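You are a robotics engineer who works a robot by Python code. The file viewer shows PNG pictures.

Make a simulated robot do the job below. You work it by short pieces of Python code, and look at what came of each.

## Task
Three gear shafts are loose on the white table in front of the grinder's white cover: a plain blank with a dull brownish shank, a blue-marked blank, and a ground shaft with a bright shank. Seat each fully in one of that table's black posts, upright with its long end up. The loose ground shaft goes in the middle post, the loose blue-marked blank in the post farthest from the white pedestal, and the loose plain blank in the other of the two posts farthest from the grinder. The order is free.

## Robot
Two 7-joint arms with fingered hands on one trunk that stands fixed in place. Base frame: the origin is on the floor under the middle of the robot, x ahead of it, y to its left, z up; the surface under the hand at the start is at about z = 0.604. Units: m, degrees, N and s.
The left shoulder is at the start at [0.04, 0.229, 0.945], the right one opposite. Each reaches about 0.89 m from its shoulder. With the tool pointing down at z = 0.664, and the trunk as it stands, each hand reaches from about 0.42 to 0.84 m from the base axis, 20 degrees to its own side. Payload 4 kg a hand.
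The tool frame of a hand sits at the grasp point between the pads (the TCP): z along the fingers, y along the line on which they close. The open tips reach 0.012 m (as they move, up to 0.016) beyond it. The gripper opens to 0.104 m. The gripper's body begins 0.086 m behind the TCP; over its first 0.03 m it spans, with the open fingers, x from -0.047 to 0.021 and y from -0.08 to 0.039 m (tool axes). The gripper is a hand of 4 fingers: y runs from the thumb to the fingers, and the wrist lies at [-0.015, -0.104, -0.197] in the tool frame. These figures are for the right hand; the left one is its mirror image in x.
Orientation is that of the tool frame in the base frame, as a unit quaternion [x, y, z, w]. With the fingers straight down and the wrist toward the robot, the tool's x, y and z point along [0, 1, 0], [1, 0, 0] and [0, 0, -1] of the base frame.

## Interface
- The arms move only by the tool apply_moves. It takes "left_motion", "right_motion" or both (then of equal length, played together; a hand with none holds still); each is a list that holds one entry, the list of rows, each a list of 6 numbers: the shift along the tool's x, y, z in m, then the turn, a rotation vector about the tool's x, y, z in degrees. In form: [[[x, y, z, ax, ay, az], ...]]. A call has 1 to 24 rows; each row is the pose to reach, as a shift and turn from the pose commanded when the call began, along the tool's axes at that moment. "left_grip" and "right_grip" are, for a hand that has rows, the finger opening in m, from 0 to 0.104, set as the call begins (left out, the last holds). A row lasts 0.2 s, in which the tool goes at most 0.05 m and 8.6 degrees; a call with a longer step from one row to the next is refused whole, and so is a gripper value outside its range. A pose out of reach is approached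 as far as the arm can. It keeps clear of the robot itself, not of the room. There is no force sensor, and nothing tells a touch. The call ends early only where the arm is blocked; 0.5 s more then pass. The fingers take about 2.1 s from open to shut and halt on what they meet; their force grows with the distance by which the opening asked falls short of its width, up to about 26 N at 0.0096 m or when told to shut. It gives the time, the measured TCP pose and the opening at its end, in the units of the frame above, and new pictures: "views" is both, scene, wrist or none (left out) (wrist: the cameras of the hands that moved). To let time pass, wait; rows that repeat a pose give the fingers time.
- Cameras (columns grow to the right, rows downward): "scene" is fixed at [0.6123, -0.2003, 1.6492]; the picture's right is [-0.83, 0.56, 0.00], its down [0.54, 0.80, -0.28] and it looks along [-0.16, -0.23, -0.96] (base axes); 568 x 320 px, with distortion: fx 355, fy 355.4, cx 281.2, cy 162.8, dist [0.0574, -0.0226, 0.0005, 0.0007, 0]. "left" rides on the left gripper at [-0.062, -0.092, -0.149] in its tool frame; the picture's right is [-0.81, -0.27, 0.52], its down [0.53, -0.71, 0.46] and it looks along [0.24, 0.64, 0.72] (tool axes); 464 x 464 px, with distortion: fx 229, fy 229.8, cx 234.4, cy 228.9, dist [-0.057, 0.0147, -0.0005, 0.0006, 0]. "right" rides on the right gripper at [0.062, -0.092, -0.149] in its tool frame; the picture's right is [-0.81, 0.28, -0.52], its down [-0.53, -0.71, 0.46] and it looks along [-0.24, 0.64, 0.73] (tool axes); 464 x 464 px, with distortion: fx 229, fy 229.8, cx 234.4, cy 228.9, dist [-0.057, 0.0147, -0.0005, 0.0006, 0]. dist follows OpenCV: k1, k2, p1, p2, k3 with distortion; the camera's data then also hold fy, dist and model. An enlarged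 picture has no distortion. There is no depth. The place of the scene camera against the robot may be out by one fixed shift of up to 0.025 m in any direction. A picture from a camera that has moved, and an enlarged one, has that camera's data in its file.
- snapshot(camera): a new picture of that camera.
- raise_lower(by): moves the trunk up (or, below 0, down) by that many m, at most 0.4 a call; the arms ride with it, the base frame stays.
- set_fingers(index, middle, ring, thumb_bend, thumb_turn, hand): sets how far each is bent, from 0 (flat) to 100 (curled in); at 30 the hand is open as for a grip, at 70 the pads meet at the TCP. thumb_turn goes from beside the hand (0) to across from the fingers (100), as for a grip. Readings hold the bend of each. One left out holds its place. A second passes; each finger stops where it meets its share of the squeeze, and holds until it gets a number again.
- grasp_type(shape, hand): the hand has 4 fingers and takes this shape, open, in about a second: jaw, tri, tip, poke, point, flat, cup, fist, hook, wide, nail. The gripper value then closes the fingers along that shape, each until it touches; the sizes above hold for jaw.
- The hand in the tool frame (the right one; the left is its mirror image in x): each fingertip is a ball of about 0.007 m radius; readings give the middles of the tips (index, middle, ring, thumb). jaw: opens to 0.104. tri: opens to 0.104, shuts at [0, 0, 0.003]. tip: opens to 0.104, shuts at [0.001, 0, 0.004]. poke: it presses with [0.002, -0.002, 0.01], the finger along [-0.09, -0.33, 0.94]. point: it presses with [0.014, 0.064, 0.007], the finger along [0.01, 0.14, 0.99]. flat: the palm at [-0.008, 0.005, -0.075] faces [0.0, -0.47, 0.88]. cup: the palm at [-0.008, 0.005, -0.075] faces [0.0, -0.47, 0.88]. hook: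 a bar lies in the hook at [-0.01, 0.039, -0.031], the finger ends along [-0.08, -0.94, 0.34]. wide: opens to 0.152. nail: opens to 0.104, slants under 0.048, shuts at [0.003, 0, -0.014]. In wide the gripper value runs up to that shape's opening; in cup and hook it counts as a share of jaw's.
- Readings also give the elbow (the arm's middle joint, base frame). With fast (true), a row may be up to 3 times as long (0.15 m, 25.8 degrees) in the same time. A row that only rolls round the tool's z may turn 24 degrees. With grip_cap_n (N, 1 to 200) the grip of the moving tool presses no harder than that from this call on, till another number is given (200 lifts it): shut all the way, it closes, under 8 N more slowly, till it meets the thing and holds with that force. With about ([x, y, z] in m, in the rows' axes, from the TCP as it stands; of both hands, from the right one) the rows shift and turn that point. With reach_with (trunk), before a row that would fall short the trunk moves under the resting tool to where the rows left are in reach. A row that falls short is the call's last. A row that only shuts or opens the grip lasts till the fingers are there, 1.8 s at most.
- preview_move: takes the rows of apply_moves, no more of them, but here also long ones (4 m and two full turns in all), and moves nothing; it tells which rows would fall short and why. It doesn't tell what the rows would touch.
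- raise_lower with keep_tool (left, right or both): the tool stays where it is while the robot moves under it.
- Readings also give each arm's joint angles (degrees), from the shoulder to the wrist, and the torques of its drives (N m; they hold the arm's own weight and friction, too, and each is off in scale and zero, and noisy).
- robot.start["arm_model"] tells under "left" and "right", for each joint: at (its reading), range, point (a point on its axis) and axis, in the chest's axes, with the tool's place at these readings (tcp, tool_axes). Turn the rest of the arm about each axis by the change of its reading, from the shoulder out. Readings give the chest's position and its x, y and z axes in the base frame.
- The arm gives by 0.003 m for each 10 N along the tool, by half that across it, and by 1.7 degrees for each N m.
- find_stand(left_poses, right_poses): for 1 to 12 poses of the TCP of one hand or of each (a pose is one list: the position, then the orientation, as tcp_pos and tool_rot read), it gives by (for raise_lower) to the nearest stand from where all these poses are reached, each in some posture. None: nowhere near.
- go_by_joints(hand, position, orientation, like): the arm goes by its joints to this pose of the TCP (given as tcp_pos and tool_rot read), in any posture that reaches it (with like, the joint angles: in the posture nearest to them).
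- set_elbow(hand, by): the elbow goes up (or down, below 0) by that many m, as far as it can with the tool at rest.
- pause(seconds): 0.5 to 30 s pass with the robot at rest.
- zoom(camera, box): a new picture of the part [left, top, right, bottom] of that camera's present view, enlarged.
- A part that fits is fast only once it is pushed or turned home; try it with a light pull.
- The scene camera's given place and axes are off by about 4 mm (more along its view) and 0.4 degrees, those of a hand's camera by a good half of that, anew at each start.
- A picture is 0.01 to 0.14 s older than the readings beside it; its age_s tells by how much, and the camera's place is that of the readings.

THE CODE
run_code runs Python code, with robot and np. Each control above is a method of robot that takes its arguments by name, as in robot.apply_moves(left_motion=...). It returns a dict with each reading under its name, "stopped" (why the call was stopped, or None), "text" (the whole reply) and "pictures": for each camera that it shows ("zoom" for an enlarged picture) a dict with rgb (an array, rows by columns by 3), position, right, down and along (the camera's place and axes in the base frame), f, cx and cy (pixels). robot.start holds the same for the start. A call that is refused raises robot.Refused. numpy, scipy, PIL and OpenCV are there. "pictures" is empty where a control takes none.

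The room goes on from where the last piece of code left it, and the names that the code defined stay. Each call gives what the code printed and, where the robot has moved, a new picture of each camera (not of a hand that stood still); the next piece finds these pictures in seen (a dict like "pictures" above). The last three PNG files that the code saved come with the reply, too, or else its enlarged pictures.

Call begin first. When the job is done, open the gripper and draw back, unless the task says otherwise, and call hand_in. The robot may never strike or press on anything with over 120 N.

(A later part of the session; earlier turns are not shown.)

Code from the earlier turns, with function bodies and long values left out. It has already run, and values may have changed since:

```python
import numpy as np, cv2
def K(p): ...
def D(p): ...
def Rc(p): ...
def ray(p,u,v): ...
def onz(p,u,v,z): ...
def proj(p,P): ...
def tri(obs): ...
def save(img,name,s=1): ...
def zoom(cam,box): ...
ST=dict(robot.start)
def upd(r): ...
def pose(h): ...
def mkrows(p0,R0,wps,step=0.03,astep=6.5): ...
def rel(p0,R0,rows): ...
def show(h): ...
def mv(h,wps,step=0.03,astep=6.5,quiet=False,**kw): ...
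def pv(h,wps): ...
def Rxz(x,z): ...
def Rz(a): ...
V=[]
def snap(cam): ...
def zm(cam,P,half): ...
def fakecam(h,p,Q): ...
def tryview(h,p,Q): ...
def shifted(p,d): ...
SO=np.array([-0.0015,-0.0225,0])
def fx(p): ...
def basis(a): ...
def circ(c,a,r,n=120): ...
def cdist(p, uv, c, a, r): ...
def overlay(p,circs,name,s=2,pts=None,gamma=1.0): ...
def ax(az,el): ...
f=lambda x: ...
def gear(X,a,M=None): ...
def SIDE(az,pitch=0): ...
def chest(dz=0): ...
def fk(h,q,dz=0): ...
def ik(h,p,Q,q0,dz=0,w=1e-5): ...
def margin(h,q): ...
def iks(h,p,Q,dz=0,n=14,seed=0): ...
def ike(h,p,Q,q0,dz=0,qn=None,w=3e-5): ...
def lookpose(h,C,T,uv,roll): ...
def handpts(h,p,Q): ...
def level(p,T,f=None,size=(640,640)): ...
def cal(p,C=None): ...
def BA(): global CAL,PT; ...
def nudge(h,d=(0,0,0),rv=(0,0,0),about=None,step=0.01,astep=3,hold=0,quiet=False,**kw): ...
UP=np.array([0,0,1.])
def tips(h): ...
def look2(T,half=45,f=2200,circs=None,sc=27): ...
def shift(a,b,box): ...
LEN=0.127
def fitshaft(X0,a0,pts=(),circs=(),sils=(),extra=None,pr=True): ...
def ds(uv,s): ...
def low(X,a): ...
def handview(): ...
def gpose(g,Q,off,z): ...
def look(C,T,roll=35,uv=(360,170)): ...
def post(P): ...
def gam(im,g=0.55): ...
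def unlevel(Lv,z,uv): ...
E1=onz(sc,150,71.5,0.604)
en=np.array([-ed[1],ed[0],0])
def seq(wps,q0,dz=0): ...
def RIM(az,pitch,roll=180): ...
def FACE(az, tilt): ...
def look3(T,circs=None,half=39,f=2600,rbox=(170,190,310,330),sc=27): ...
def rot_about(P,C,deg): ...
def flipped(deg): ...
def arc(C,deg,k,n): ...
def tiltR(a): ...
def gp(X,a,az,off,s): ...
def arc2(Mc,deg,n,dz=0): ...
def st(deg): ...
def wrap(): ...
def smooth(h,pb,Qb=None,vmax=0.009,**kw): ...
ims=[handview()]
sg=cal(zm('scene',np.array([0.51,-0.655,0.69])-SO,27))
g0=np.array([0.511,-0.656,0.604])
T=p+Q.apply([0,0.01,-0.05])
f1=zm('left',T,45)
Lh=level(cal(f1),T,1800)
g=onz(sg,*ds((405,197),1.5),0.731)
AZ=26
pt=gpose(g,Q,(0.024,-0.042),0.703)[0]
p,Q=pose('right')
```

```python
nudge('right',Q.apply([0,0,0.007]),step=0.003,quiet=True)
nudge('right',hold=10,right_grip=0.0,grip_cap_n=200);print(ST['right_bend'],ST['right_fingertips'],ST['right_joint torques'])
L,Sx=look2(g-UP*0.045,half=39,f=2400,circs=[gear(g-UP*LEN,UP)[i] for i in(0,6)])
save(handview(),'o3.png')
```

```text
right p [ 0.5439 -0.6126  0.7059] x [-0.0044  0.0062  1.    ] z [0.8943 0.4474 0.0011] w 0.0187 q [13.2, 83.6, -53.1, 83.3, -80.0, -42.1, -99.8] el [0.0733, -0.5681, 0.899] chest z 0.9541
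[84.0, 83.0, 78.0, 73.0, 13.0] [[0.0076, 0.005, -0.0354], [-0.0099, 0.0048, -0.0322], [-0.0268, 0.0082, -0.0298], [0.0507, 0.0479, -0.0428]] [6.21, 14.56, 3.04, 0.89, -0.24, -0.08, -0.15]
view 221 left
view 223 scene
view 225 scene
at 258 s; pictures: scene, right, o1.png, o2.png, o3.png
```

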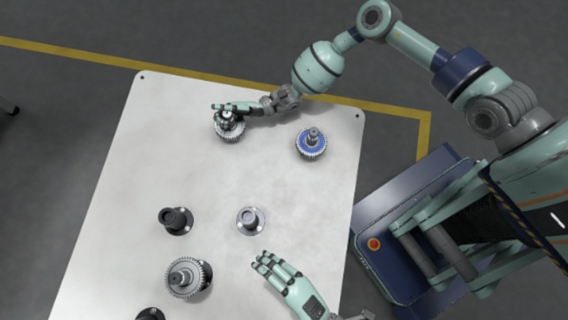

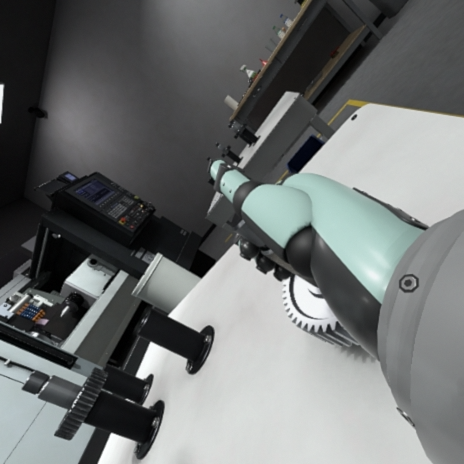

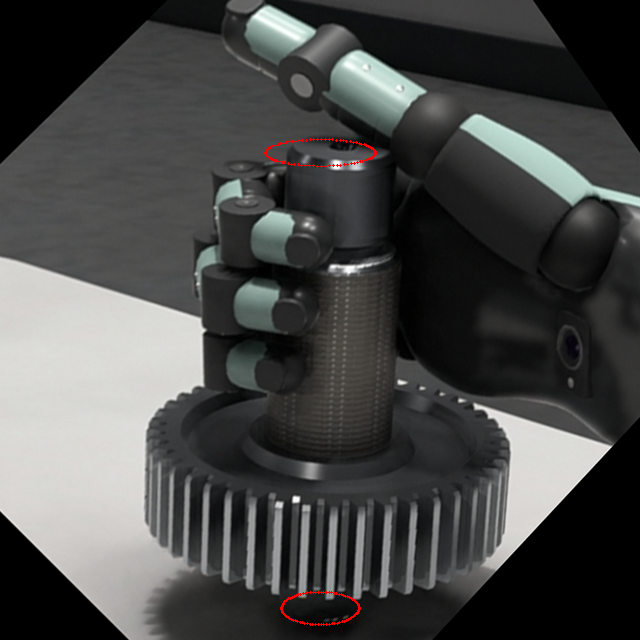

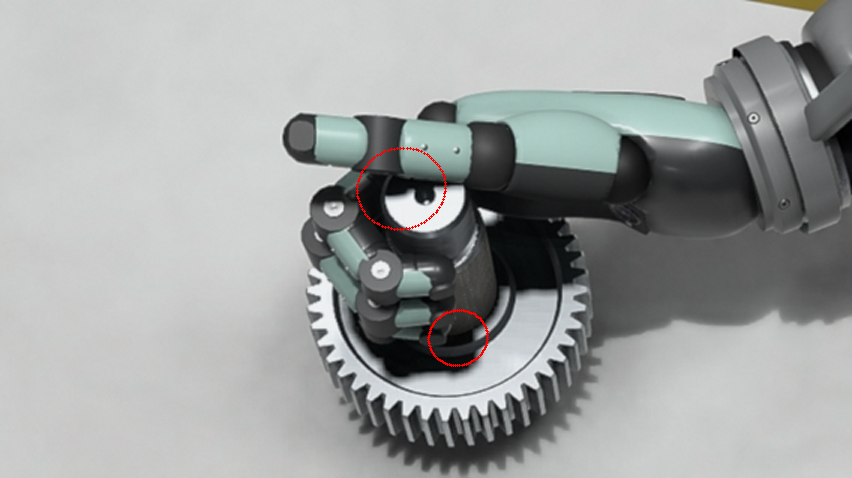

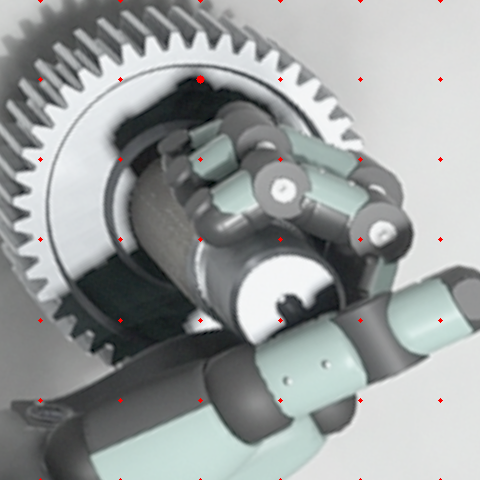

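```python
def sidepic():
    p,Q=pose('right');T=p+Q.apply([-0.035,0.017,-0.054]);f1=zm('left',T,45);return level(cal(f1),T,1900,(420,520))
ims=[sidepic()['rgb']]
smooth('right',pose('right')[0]+UP*0.018,vmax=0.004);ims.append(sidepic()['rgb'])
upd(robot.pause(seconds=5));print(ST['right_bend'],ST['right_joint torques']);ims.append(sidepic()['rgb'])
save(gam(np.hstack(ims),0.75),'o1.png');save(handview(),'o3.png')
```

```text
view 227 left
right p [ 0.5433 -0.6123  0.7211] x [-0.0045  0.0004  1.    ] z [0.8957 0.4447 0.0038] w 0.0085 q [13.2, 86.0, -52.8, 85.9, -77.5, -41.7, -100.6] el [0.0675, -0.5704, 0.9142] chest z 0.9541
    [92.0, 91.0, 85.0, 75.0, 14.0] [8.13, 17.57, 5.7, 0.36, -0.08, -0.95, -0.37]
view 229 left
[98.0, 98.0, 89.0, 82.0, 13.0] [6.36, 16.86, 5.17, 0.06, -0.12, -0.65, -0.18]
view 231 left
view 233 scene
at 265 s; pictures: scene, right, o1.png, o3.png
```

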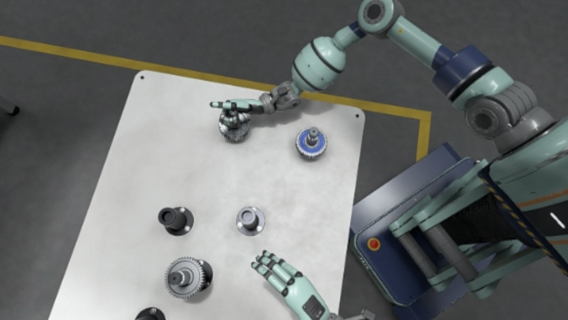

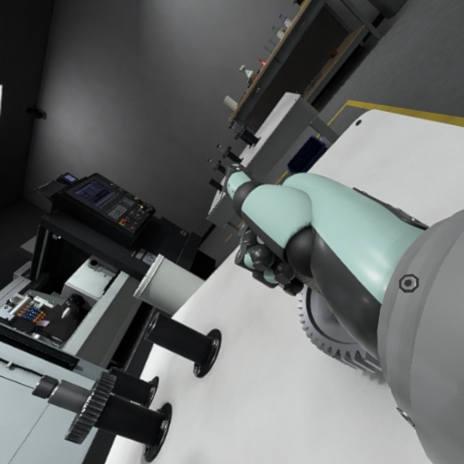

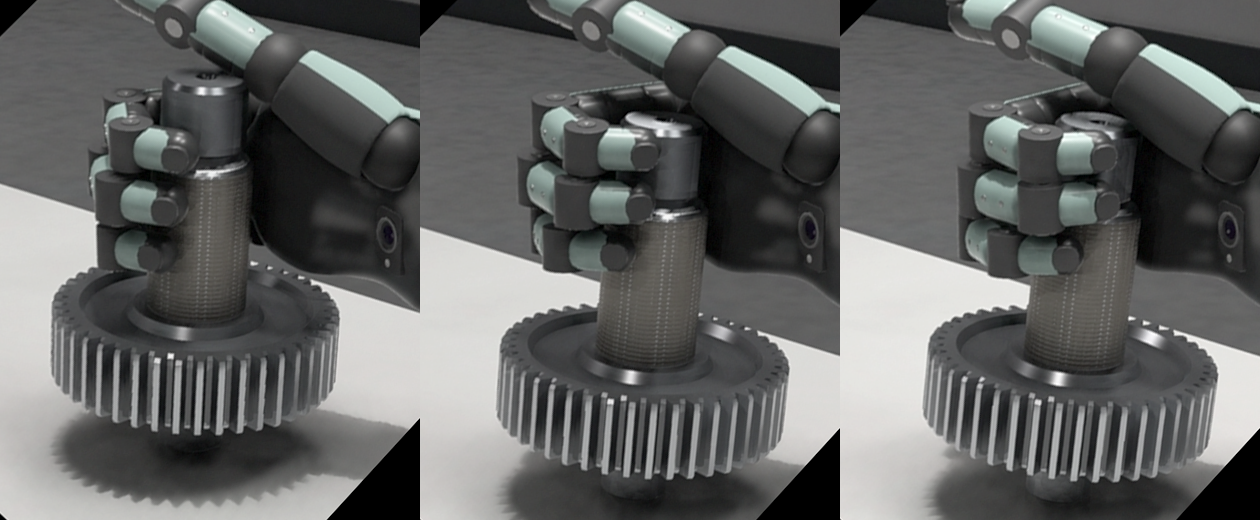

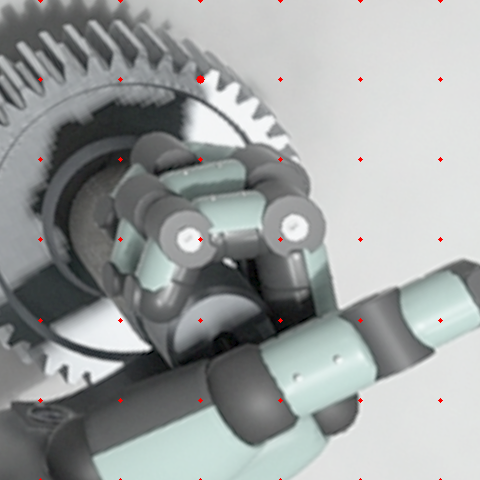

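```python
show('right');L,Sx=look2(g-UP*0.055,half=39,f=2400,circs=[gear(g-UP*LEN,UP)[i] for i in(0,3,6)])
```

```text
right p [ 0.5432 -0.6124  0.7211] x [-0.0031  0.0007  1.    ] z [0.8955 0.445  0.0024] w 0.0024 q [13.2, 86.1, -52.8, 85.9, -77.5, -41.6, -100.8] el [0.0675, -0.5704, 0.9142] chest z 0.9541
view 235 left
view 237 scene
at 265 s; pictures: o1.png, o2.png
```

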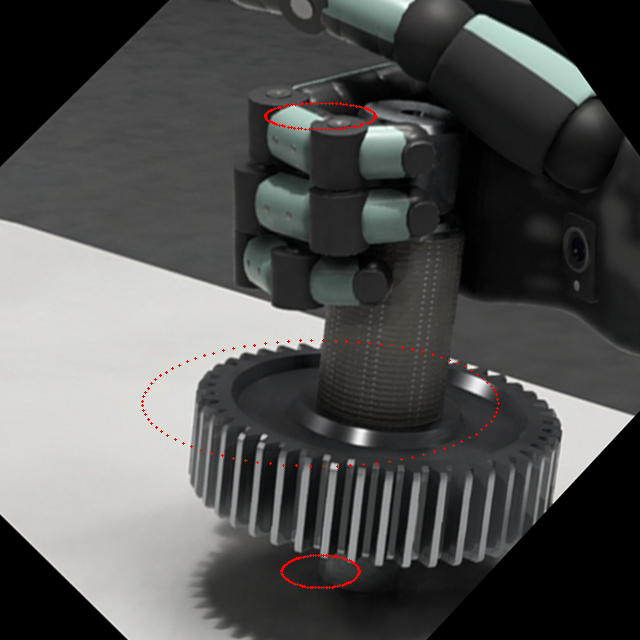

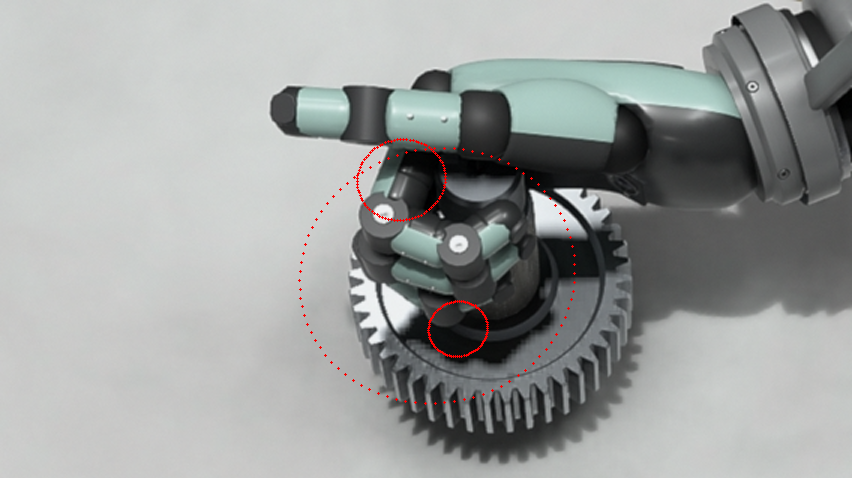

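```python
nudge('right',[0.0125,-0.002,-0.002],step=0.002,quiet=True)
nudge('right',hold=10,right_grip=0.104);print(ST['right_bend'])
p,Q=pose('right');nudge('right',Q.apply([0,0.006,-0.014]),step=0.003,quiet=True)
L,Sx=look2(g-UP*0.055,half=39,f=2400,circs=[gear(g-UP*LEN,UP)[i] for i in(0,3,6)])
```

```text
right p [ 0.5546 -0.6133  0.7191] x [0.0011 0.0017 1.    ] z [ 0.8969  0.4422 -0.0017] w 0.0398 q [14.7, 84.0, -51.8, 83.5, -79.0, -39.1, -100.6] el [0.0744, -0.5687, 0.898] chest z 0.9541
[59.0, 53.0, 58.0, 78.0, 14.0]
view 239 left
view 241 scene
at 271 s; pictures: scene, right, o1.png, o2.png
```

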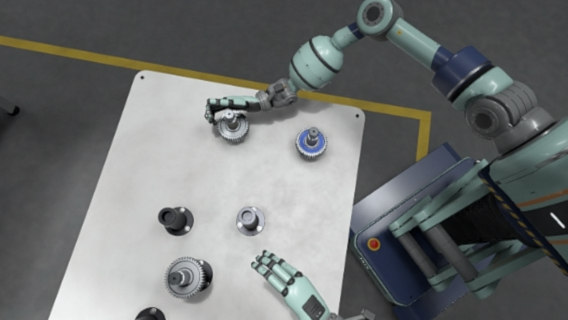

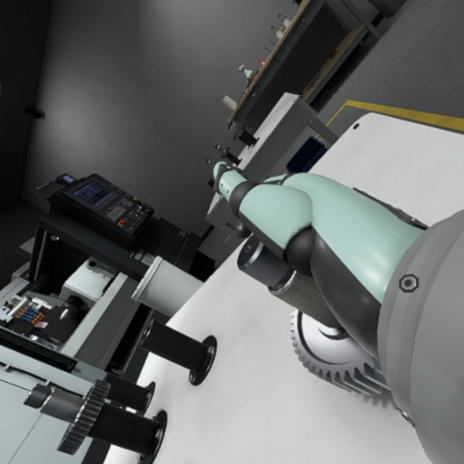

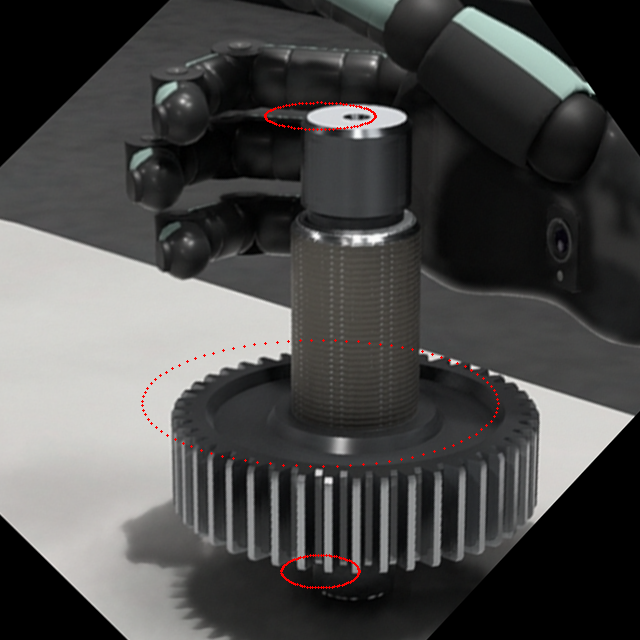

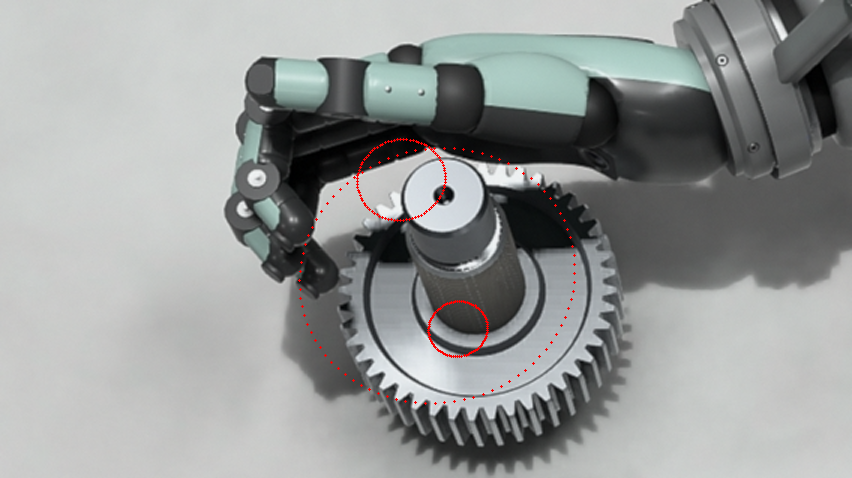

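```python
g=onz(Sx,*ds((444,195),1.5),0.731);print(g)
nudge('right',UP*0.06,step=0.012,quiet=True);nudge('right',[0,0.03,0.12],step=0.025)
upd(robot.grasp_type(shape='tri',hand='right'));upd(robot.pause(seconds=2));print(ST['right_bend'],ST['right_fingertips'])
nudge('right',hold=8,right_grip=0.028,quiet=True);print(ST['right_gripper_width'],ST['right_bend'],ST['right_fingertips'])
im=handview();p,Q=pose('right');T=p+Q.apply([-0.0,0.0,-0.03]);f1=zm('left',T,45);Lh=level(cal(f1),T,1900,(560,480))
save(np.hstack([im,gam(Lh['rgb'],0.7)]),'o1.png')
for az,pt in((28,60),(45,60),(45,70)):
    print(az,pt);seq([(g*[1,1,0]+UP*0.685,SIDE(az,pt)),(g*[1,1,0]+UP*0.82,SIDE(az,pt)),(PT['P2']*[1,1,0]+UP*0.82,SIDE(az,pt)),(PT['P2']*[1,1,0]+UP*0.775,SIDE(az,pt))],[60,80,-50,70,70,-40,30])
```

```text
[ 0.5017 -0.6426  0.731 ]
right p [ 0.546  -0.5945  0.9009] x [-0.002   0.0024  1.    ] z [0.8951 0.4459 0.0007] w 0.0398 q [20.9, 108.0, -47.8, 104.3, -55.8, -31.3, -109.7] el [0.0285, -0.5643, 1.0323] chest z 0.9481
[31.0, 30.0, 95.0, 33.0, 97.0] [[0.0082, 0.0574, 0.0031], [-0.0093, 0.0586, 0.0046], [-0.0255, -0.0072, -0.0556], [-0.0008, -0.0591, 0.0019]]
0.0258 [59.0, 60.0, 95.0, 60.0, 100.0] [[0.0095, 0.0205, 0.0034], [-0.0087, 0.0205, 0.0039], [-0.025, -0.0068, -0.055], [-0.0002, -0.0211, 0.0023]]
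view 243 scene
view 245 left
28 60
[ 0.502 -0.643  0.685] [ 32.  93. -52.  93.  53. -34.  98.] e 0.000 m 51 el [ 0.06 -0.58  0.95] wr [ 0.35 -0.6   0.85]
[ 0.502 -0.643  0.82 ] [ 45.  97. -44.  95.  69. -51.  82.] e 0.000 m 49 el [ 0.04 -0.57  0.98] wr [ 0.35 -0.6   0.98]
[ 0.787 -0.492  0.82 ] [ 82.  37. -56.  40.  42. -62.  74.] e 0.000 m 38 el [ 0.33 -0.42  0.93] wr [ 0.64 -0.45  0.98]
[ 0.787 -0.492  0.775] [ 76.  36. -52.  41.  38. -59.  74.] e 0.000 m 39 el [ 0.33 -0.41  0.9 ] wr [ 0.64 -0.45  0.94]
45 60
[ 0.502 -0.643  0.685] [ 29.  93. -49.  84.  89. -24.  51.] e 0.000 m 54 el [ 0.06 -0.57  0.95] wr [ 0.35 -0.65  0.85]
[ 0.502 -0.643  0.82 ] [ 55.  96. -53.  87.  90. -46.  49.] e 0.000 m 51 el [ 0.04 -0.57  0.97] wr [ 0.35 -0.65  0.98]
[ 0.787 -0.492  0.82 ] [ 83.  36. -50.  30.  55. -56.  44.] e 0.000 m 28 el [ 0.33 -0.41  0.93] wr [ 0.63 -0.5   0.98]
[ 0.787 -0.492  0.775] [ 78.  36. -47.  31.  53. -53.  44.] e 0.000 m 29 el [ 0.33 -0.41  0.91] wr [ 0.63 -0.5   0.94]
45 70
[ 0.502 -0.643  0.685] [ 24.  90. -38.  86.  73. -37.  58.] e 0.000 m 57 el [ 0.07 -0.57  0.94] wr [ 0.37 -0.63  0.87]
[ 0.502 -0.643  0.82 ] [ 28.  94. -23.  87.  80. -56.  51.] e 0.000 m 53 el [ 0.06 -0.57  0.97] wr [ 0.37 -0.63  1.  ]
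[ 0.787 -0.492  0.82 ] [ 90.  27. -47.  14.  44. -58.  36.] e 0.002 m 12 el [ 0.36 -0.36  0.97] wr [ 0.65 -0.47  1.  ]
[ 0.787 -0.492  0.775] [ 85.  28. -47.  16.  46. -55.  38.] e 0.001 m 14 el [ 0.36 -0.37  0.94] wr [ 0.65 -0.47  0.95]
at 282 s; pictures: scene, right, o1.png
```

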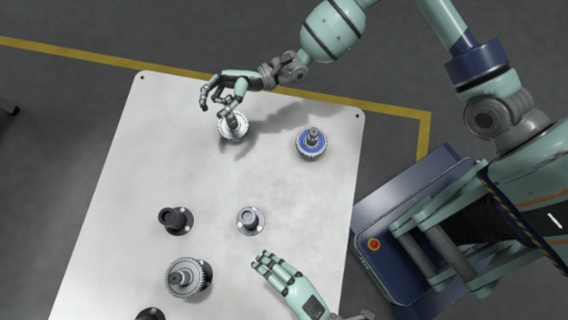

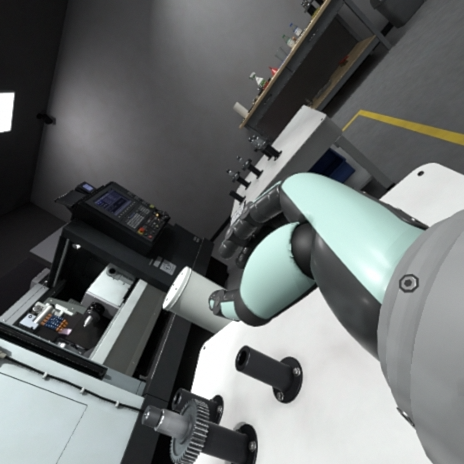

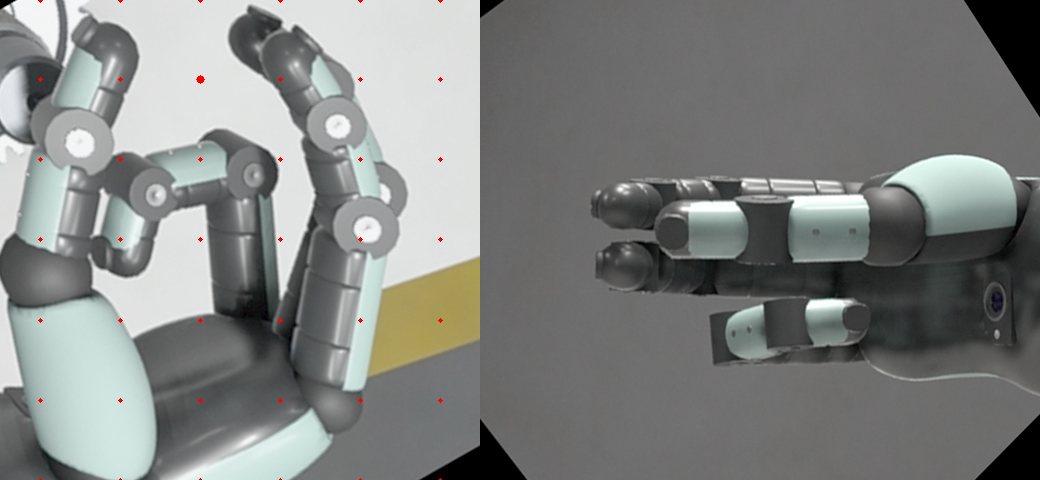

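```python
QT=SIDE(40,62)
nudge('right',hold=5,right_grip=0.065,quiet=True)
def tpose(g,s,Q=None):
    Q=Q or QT;return np.array([g[0],g[1],s])-Q.apply([0.0003,0,0.0033]),Q
pt,_=tpose(g,0.86)
q,e=ike('right',pt,QT,[50,96,-50,90,85,-48,58]);print(q,e)
r=upd(robot.go_by_joints(hand='right',position=pt.tolist(),orientation=QT.as_quat().tolist(),like=[float(x) for x in q]));print(r['stopped']);show('right')
mv('right',tpose(g,0.76),step=0.02)
mv('right',tpose(g,0.70),step=0.01)
p,Q=pose('right');nudge('right',tpose(g,0.682,Q)[0]-p,step=0.005,hold=2,right_grip=0.046)
print(tips('right')-[g[0],g[1],0.604])
L,Sx,Rx=look3(g-UP*0.05,[gear(g-UP*LEN,UP)[i] for i in(3,5,6)],f=2400,rbox=(160,190,320,350))
```

```text
[ 45.794   95.5579 -36.6337  88.3483  82.4383 -55.4859  57.1527] 5.2280260056268e-06
None
right p [ 0.4999 -0.6434  0.8641] x [0.6761 0.5659 0.4718] z [ 0.3632  0.301  -0.8817] w 0.0656 q [47.0, 99.1, -39.9, 90.4, 85.1, -52.6, 57.5] el [0.0286, -0.5726, 0.9922] chest z 0.9502
right p [ 0.5016 -0.6429  0.7631] x [0.6785 0.5661 0.4681] z [ 0.3568  0.303  -0.8837] w 0.0656 q [40.3, 99.4, -50.8, 92.1, 81.4, -35.5, 63.4] el [0.0325, -0.5738, 0.985] chest z 0.9502
right p [ 0.4985 -0.6456  0.701 ] x [0.6785 0.5661 0.4681] z [ 0.3568  0.303  -0.8837] w 0.0656 q [36.2, 96.8, -55.4, 90.2, 76.5, -27.2, 67.6] el [0.0459, -0.5754, 0.9736] chest z 0.9502
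right p [ 0.4999 -0.644   0.6844] x [0.6785 0.5661 0.4681] z [ 0.3568  0.303  -0.8837] w 0.0466 q [35.2, 95.6, -56.2, 89.6, 74.2, -25.5, 69.5] el [0.0474, -0.5739, 0.963] chest z 0.9502
[[ 0.0248 -0.018   0.0815]
 [ 0.0127 -0.0289  0.0723]
 [-0.0427 -0.027   0.1173]
 [-0.0202  0.0233  0.0781]]
view 247 left
view 249 scene
at 293 s; pictures: scene, right, o1.png, o2.png, o3.png
```

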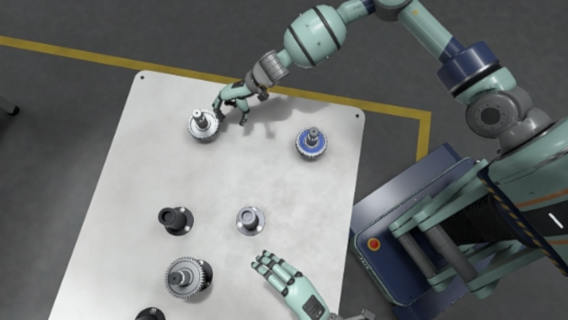

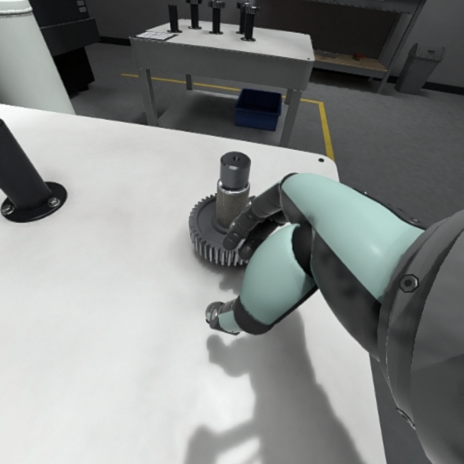

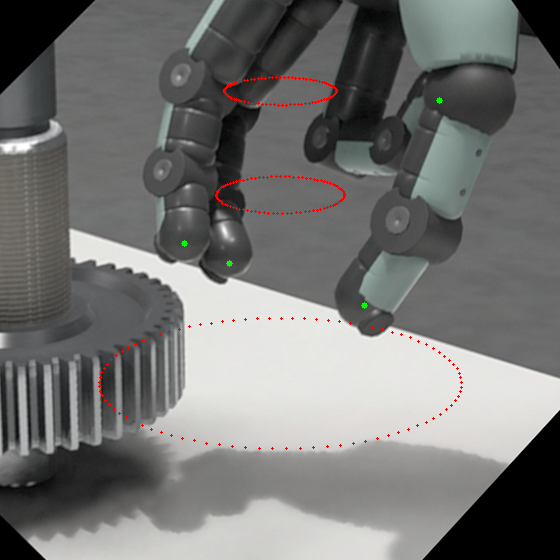

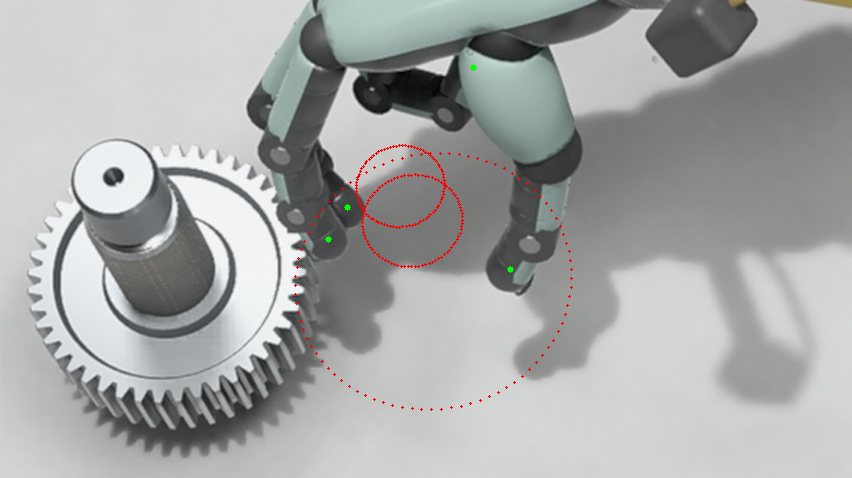

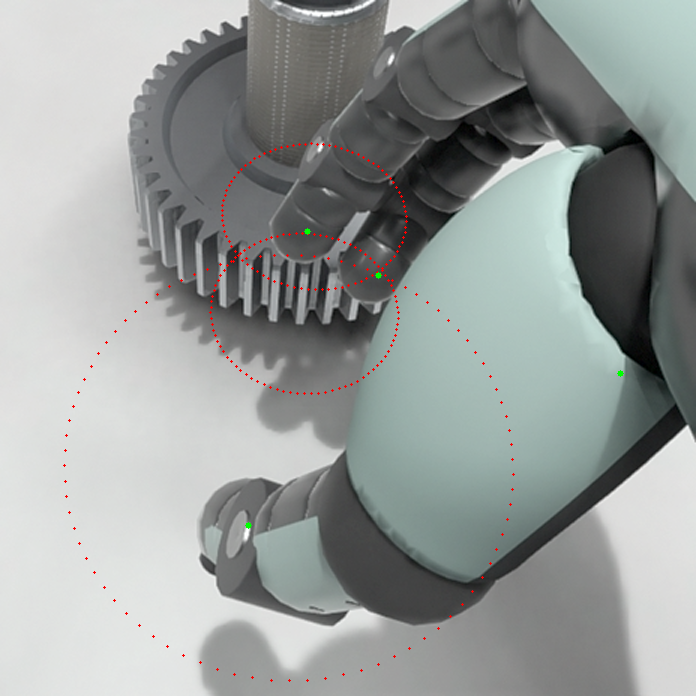

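```python
g1=onz(Sx,*ds((113,176),1.5),0.731);print(g1,'edge dist',(g1-E1)@en)
nudge('right',UP*0.11,step=0.012)
s1=cal(zm('scene',g1-UP*0.04-SO,27));upd(robot.pause(seconds=2));s2=cal(zm('scene',g1-UP*0.04-SO,27))
overlay(s2,[gear(g1-UP*LEN,UP)[i] for i in(3,6)],'o2.png',s=1.5)
print('diff',np.abs(s1['rgb'].astype(int)-s2['rgb']).mean())
f1=zm('left',g1-UP*0.06,39);overlay(level(cal(f1),g1-UP*0.06,2400),[gear(g1-UP*LEN,UP)[i] for i in(0,3,6)],'o1.png',s=1)
save(np.vstack([V[242]['rgb'],V[-4]['rgb'] if V[-4]['rgb'].shape==V[242]['rgb'].shape else V[242]['rgb']]),'o3.png',1.5)
```

```text
[ 0.5755 -0.6965  0.731 ] edge dist 0.1627761553815822
right p [ 0.4995 -0.6427  0.7941] x [0.6785 0.5661 0.4681] z [ 0.3568  0.303  -0.8837] w 0.0466 q [41.2, 100.5, -47.0, 92.5, 83.7, -40.1, 61.5] el [0.0295, -0.5731, 0.9959] chest z 0.9502
view 251 scene
view 253 scene
diff 1.0636286370259174
view 255 left
at 298 s; pictures: scene, right, o2.png, o1.png, o3.png
```

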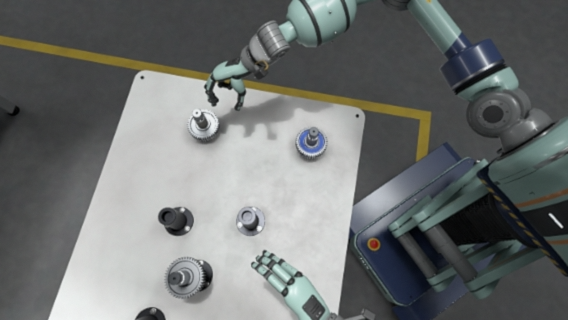

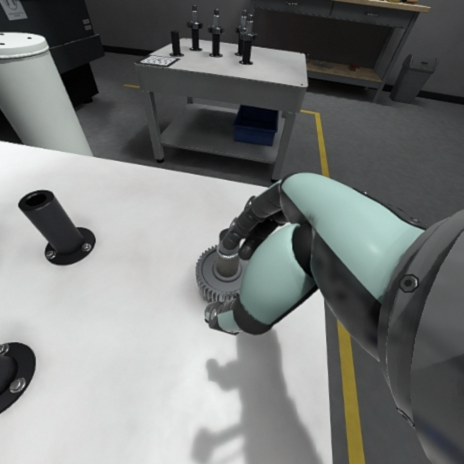

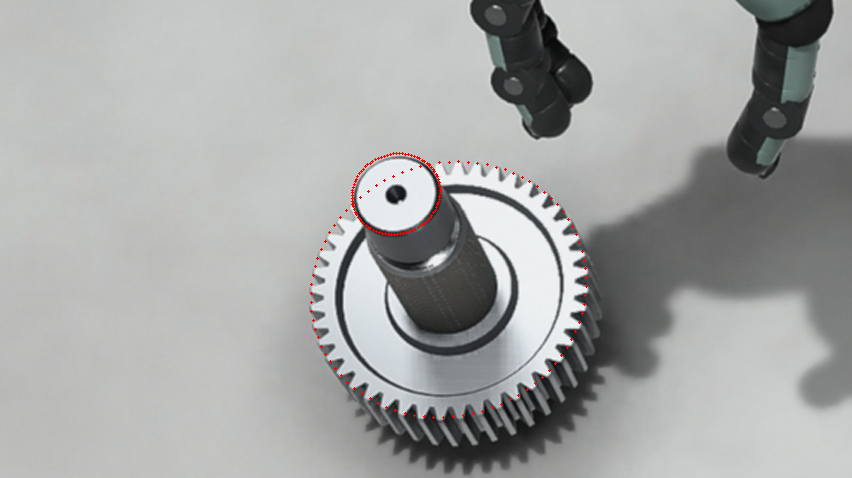

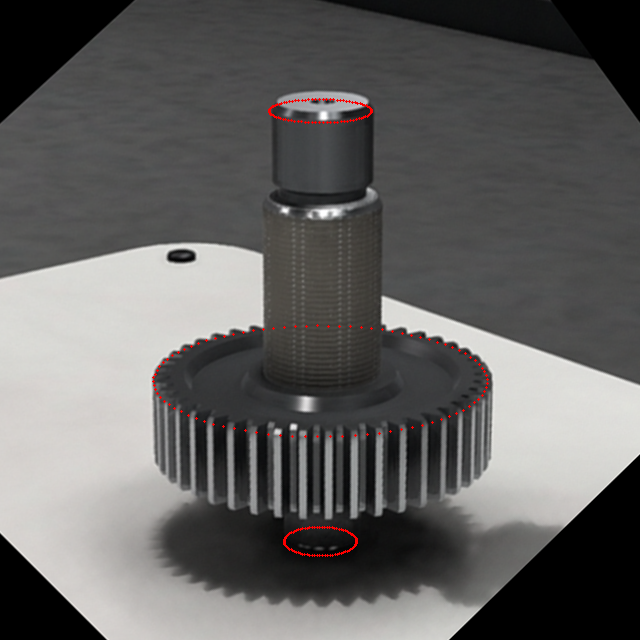

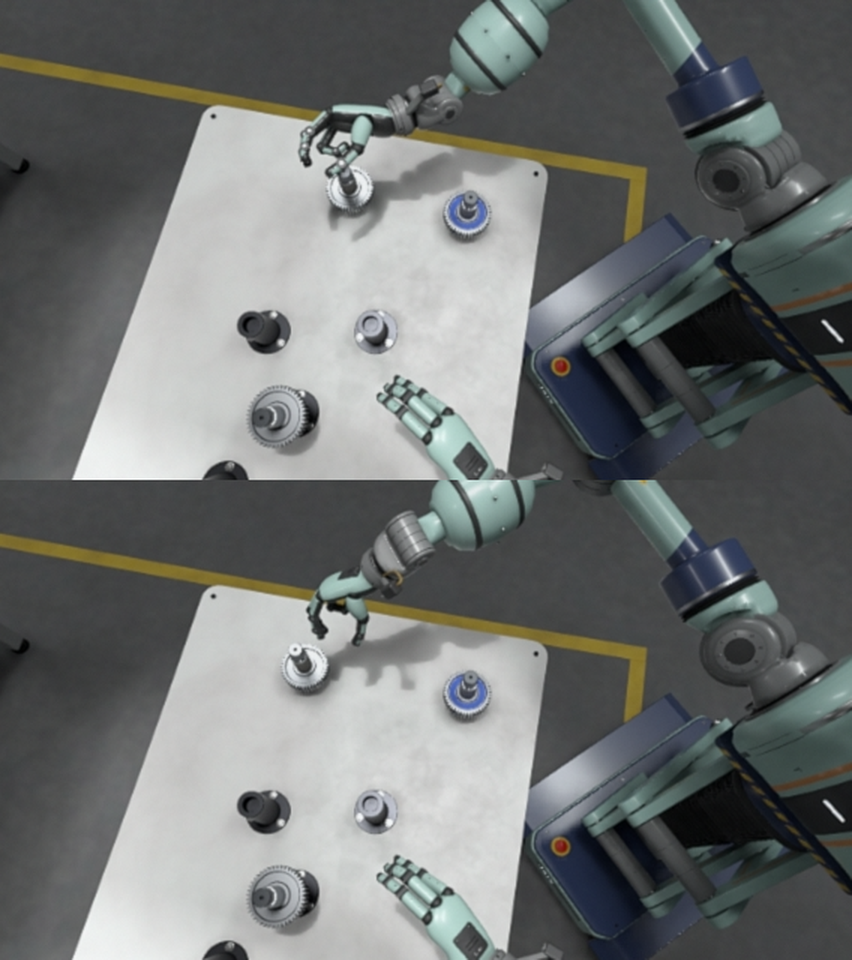

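```python
g=g1.copy()
mv('right',tpose(g,0.79),step=0.02,right_grip=0.065)
mv('right',tpose(g,0.755),step=0.012)
L,Sx,Rx=look3(g-UP*0.03,[gear(g-UP*LEN,UP)[i] for i in(3,5,6)],f=2400,rbox=(160,210,320,370))
```

```text
right p [ 0.5754 -0.6979  0.7953] x [0.6742 0.5691 0.4708] z [ 0.3603  0.3032 -0.8822] w 0.0631 q [52.1, 77.4, -36.0, 64.2, 76.1, -55.6, 40.9] el [0.1265, -0.5623, 0.9125] chest z 0.9502
right p [ 0.5749 -0.6983  0.7568] x [0.6755 0.5691 0.4688] z [ 0.3584  0.3023 -0.8833] w 0.0631 q [46.2, 77.7, -36.5, 64.6, 77.9, -49.6, 41.6] el [0.125, -0.5611, 0.9044] chest z 0.9502
view 257 left
view 259 scene
at 301 s; pictures: scene, right, o1.png, o2.png, o3.png
```

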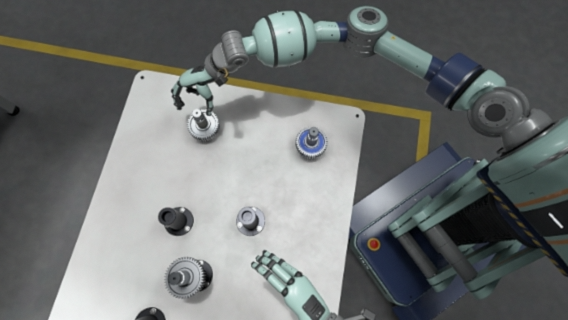

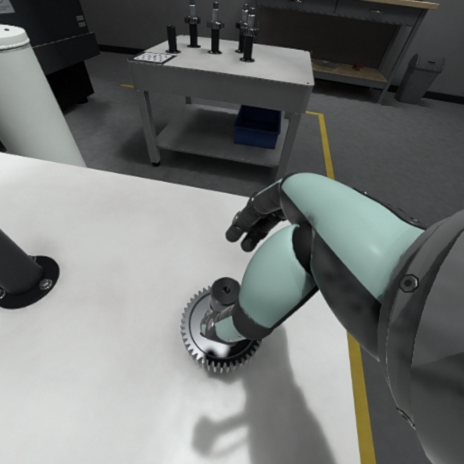

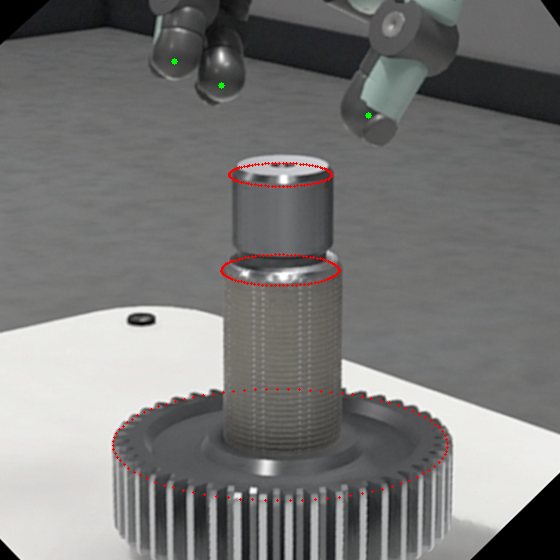

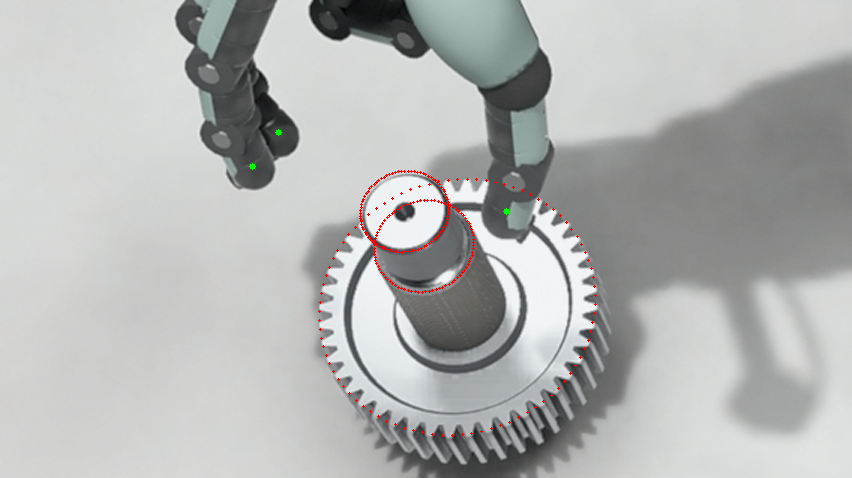

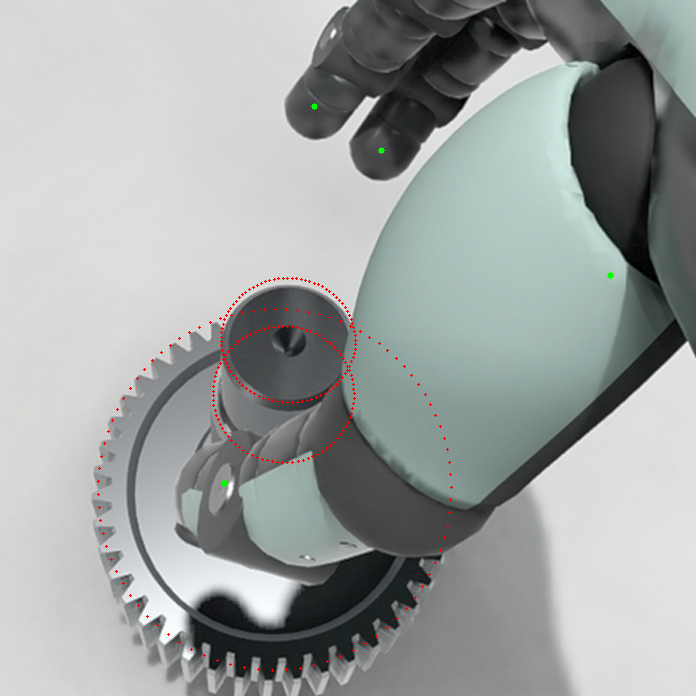

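```python
p,Q=pose('right');nudge('right',tpose(g,0.70,Q)[0]-p,step=0.008,quiet=True)
p,Q=pose('right');nudge('right',tpose(g,0.682,Q)[0]-p,step=0.005,hold=3,right_grip=0.044)
fw=np.array([np.cos(np.radians(40)),np.sin(np.radians(40)),0]);yd=Q.apply([0,1,0])
print((tips('right')-[g[0],g[1],0.604])@np.array([fw,yd,UP]).T)
L,Sx,Rx=look3(g-UP*0.05,[gear(g-UP*LEN,UP)[i] for i in(3,5,6)],f=2400,rbox=(160,190,320,350))
```

```text
right p [ 0.5727 -0.6998  0.6851] x [0.6755 0.5691 0.4688] z [ 0.3584  0.3023 -0.8833] w 0.0439 q [38.4, 75.0, -36.9, 61.5, 79.9, -40.6, 39.9] el [0.1252, -0.557, 0.8783] chest z 0.9502
[[ 0.0061  0.03    0.0813]
 [-0.0106  0.0298  0.0735]
 [-0.0521 -0.0064  0.1196]
 [-0.0028 -0.0285  0.0784]]
view 261 left
view 263 scene
at 304 s; pictures: scene, right, o1.png, o2.png, o3.png
```

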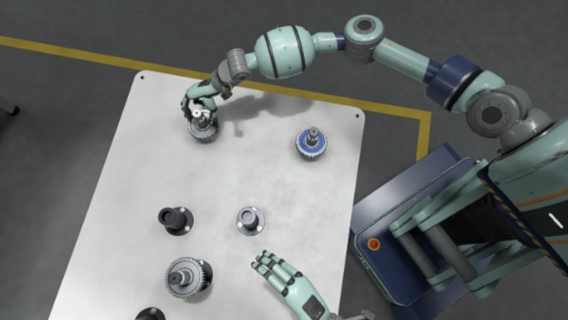

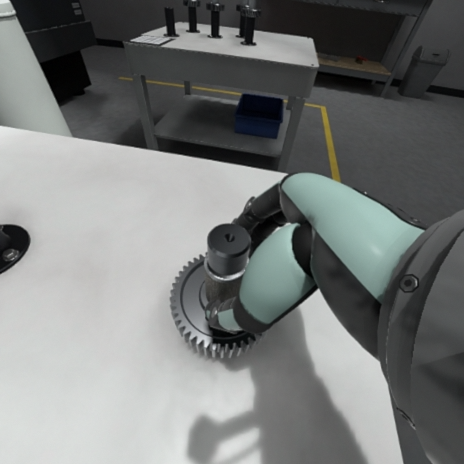

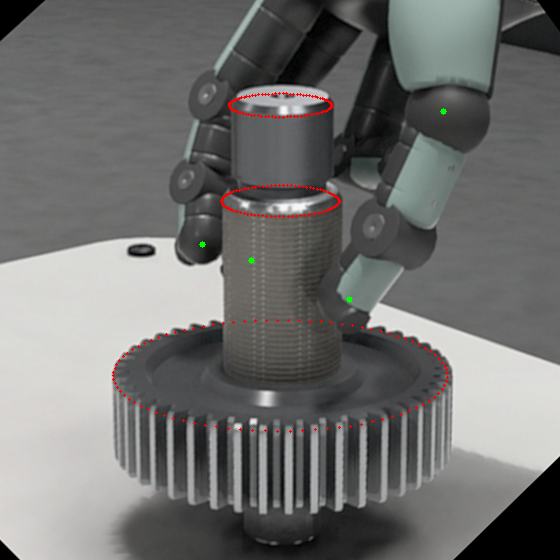

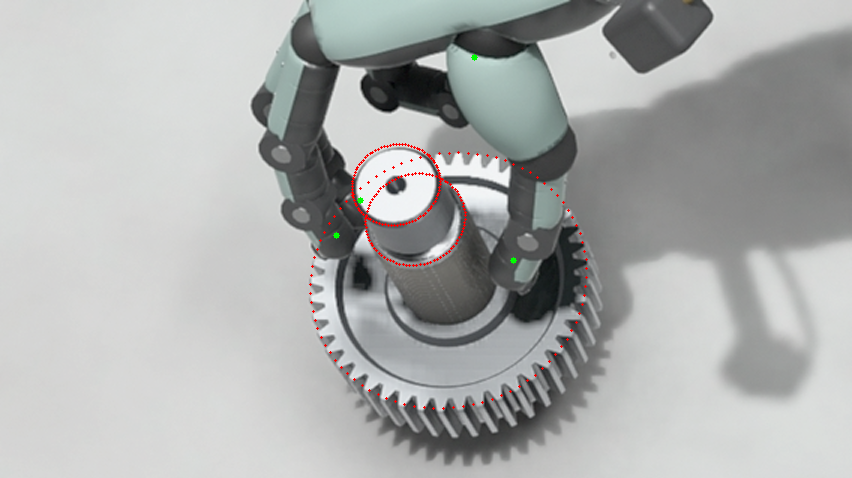

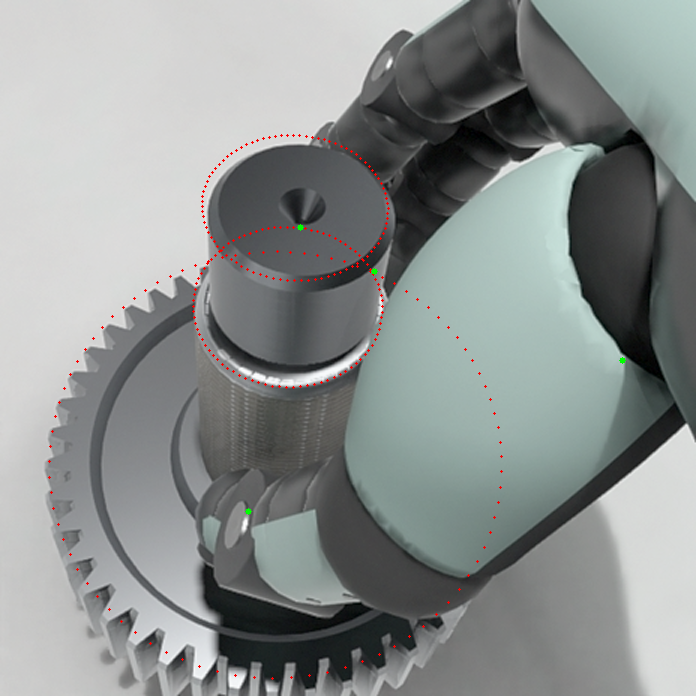

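```python
nudge('right',0.0016*fw-0.0007*yd,quiet=True)
nudge('right',hold=7,right_grip=0.0,grip_cap_n=6,quiet=True);print(ST['right_gripper_width'],ST['right_fingertips'])
nudge('right',hold=7,right_grip=0.0,grip_cap_n=200,quiet=True);print(ST['right_gripper_width'],ST['right_fingertips'],ST['right_joint torques'])
def sidepic():
    p,Q=pose('right');T=p-UP*0.015;f1=zm('left',T,42);return level(cal(f1),T,2000,(420,520))
HB=[170,200,300,330]
ims=[sidepic()['rgb']];hs=[zoom('right',HB)['rgb'][:,:420]]
smooth('right',pose('right')[0]+UP*0.015,vmax=0.004);print(ST['right_fingertips']);ims.append(sidepic()['rgb']);hs.append(zoom('right',HB)['rgb'][:,:420])
upd(robot.pause(seconds=8));print(ST['right_gripper_width'],ST['right_fingertips'],ST['right_joint torques']);ims.append(sidepic()['rgb']);hs.append(zoom('right',HB)['rgb'][:,:420])
save(gam(np.vstack([np.hstack(ims),np.hstack(hs)]),0.75),'o1.png')
```

```text
0.0266 [[0.0088, 0.0185, 0.0042], [-0.0083, 0.019, 0.0043], [-0.0258, -0.0038, -0.0651], [0.0003, -0.024, 0.003]]
0.0222 [[0.0087, 0.0173, 0.0036], [-0.0094, 0.0182, 0.0041], [-0.0266, -0.0042, -0.067], [-0.0003, -0.0217, 0.003]] [11.47, 14.45, 6.25, 1.68, 0.03, 0.83, -0.18]
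view 265 left
right p [ 0.5735 -0.696   0.6988] x [0.6749 0.5695 0.4692] z [ 0.3586  0.3026 -0.8831] w 0.0211 q [39.3, 76.1, -36.6, 63.6, 78.8, -42.4, 41.9] el [0.1216, -0.561, 0.8899] chest z 0.9494
    [62.0, 61.0, 100.0, 59.0, 100.0] [18.79, 20.29, 12.62, 3.32, 0.65, 3.07, 0.14]
[[0.0087, 0.0173, 0.0036], [-0.0109, 0.0191, 0.0037], [-0.0266, -0.0042, -0.067], [-0.0023, -0.0222, 0.0025]]
view 267 left
0.0211 [[0.0087, 0.0173, 0.0036], [-0.0114, 0.0182, 0.004], [-0.0266, -0.0042, -0.067], [-0.0013, -0.0217, 0.0026]] [19.21, 20.27, 12.84, 3.46, 0.61, 3.07, 0.22]
view 269 left
at 320 s; pictures: scene, right, o1.png
```

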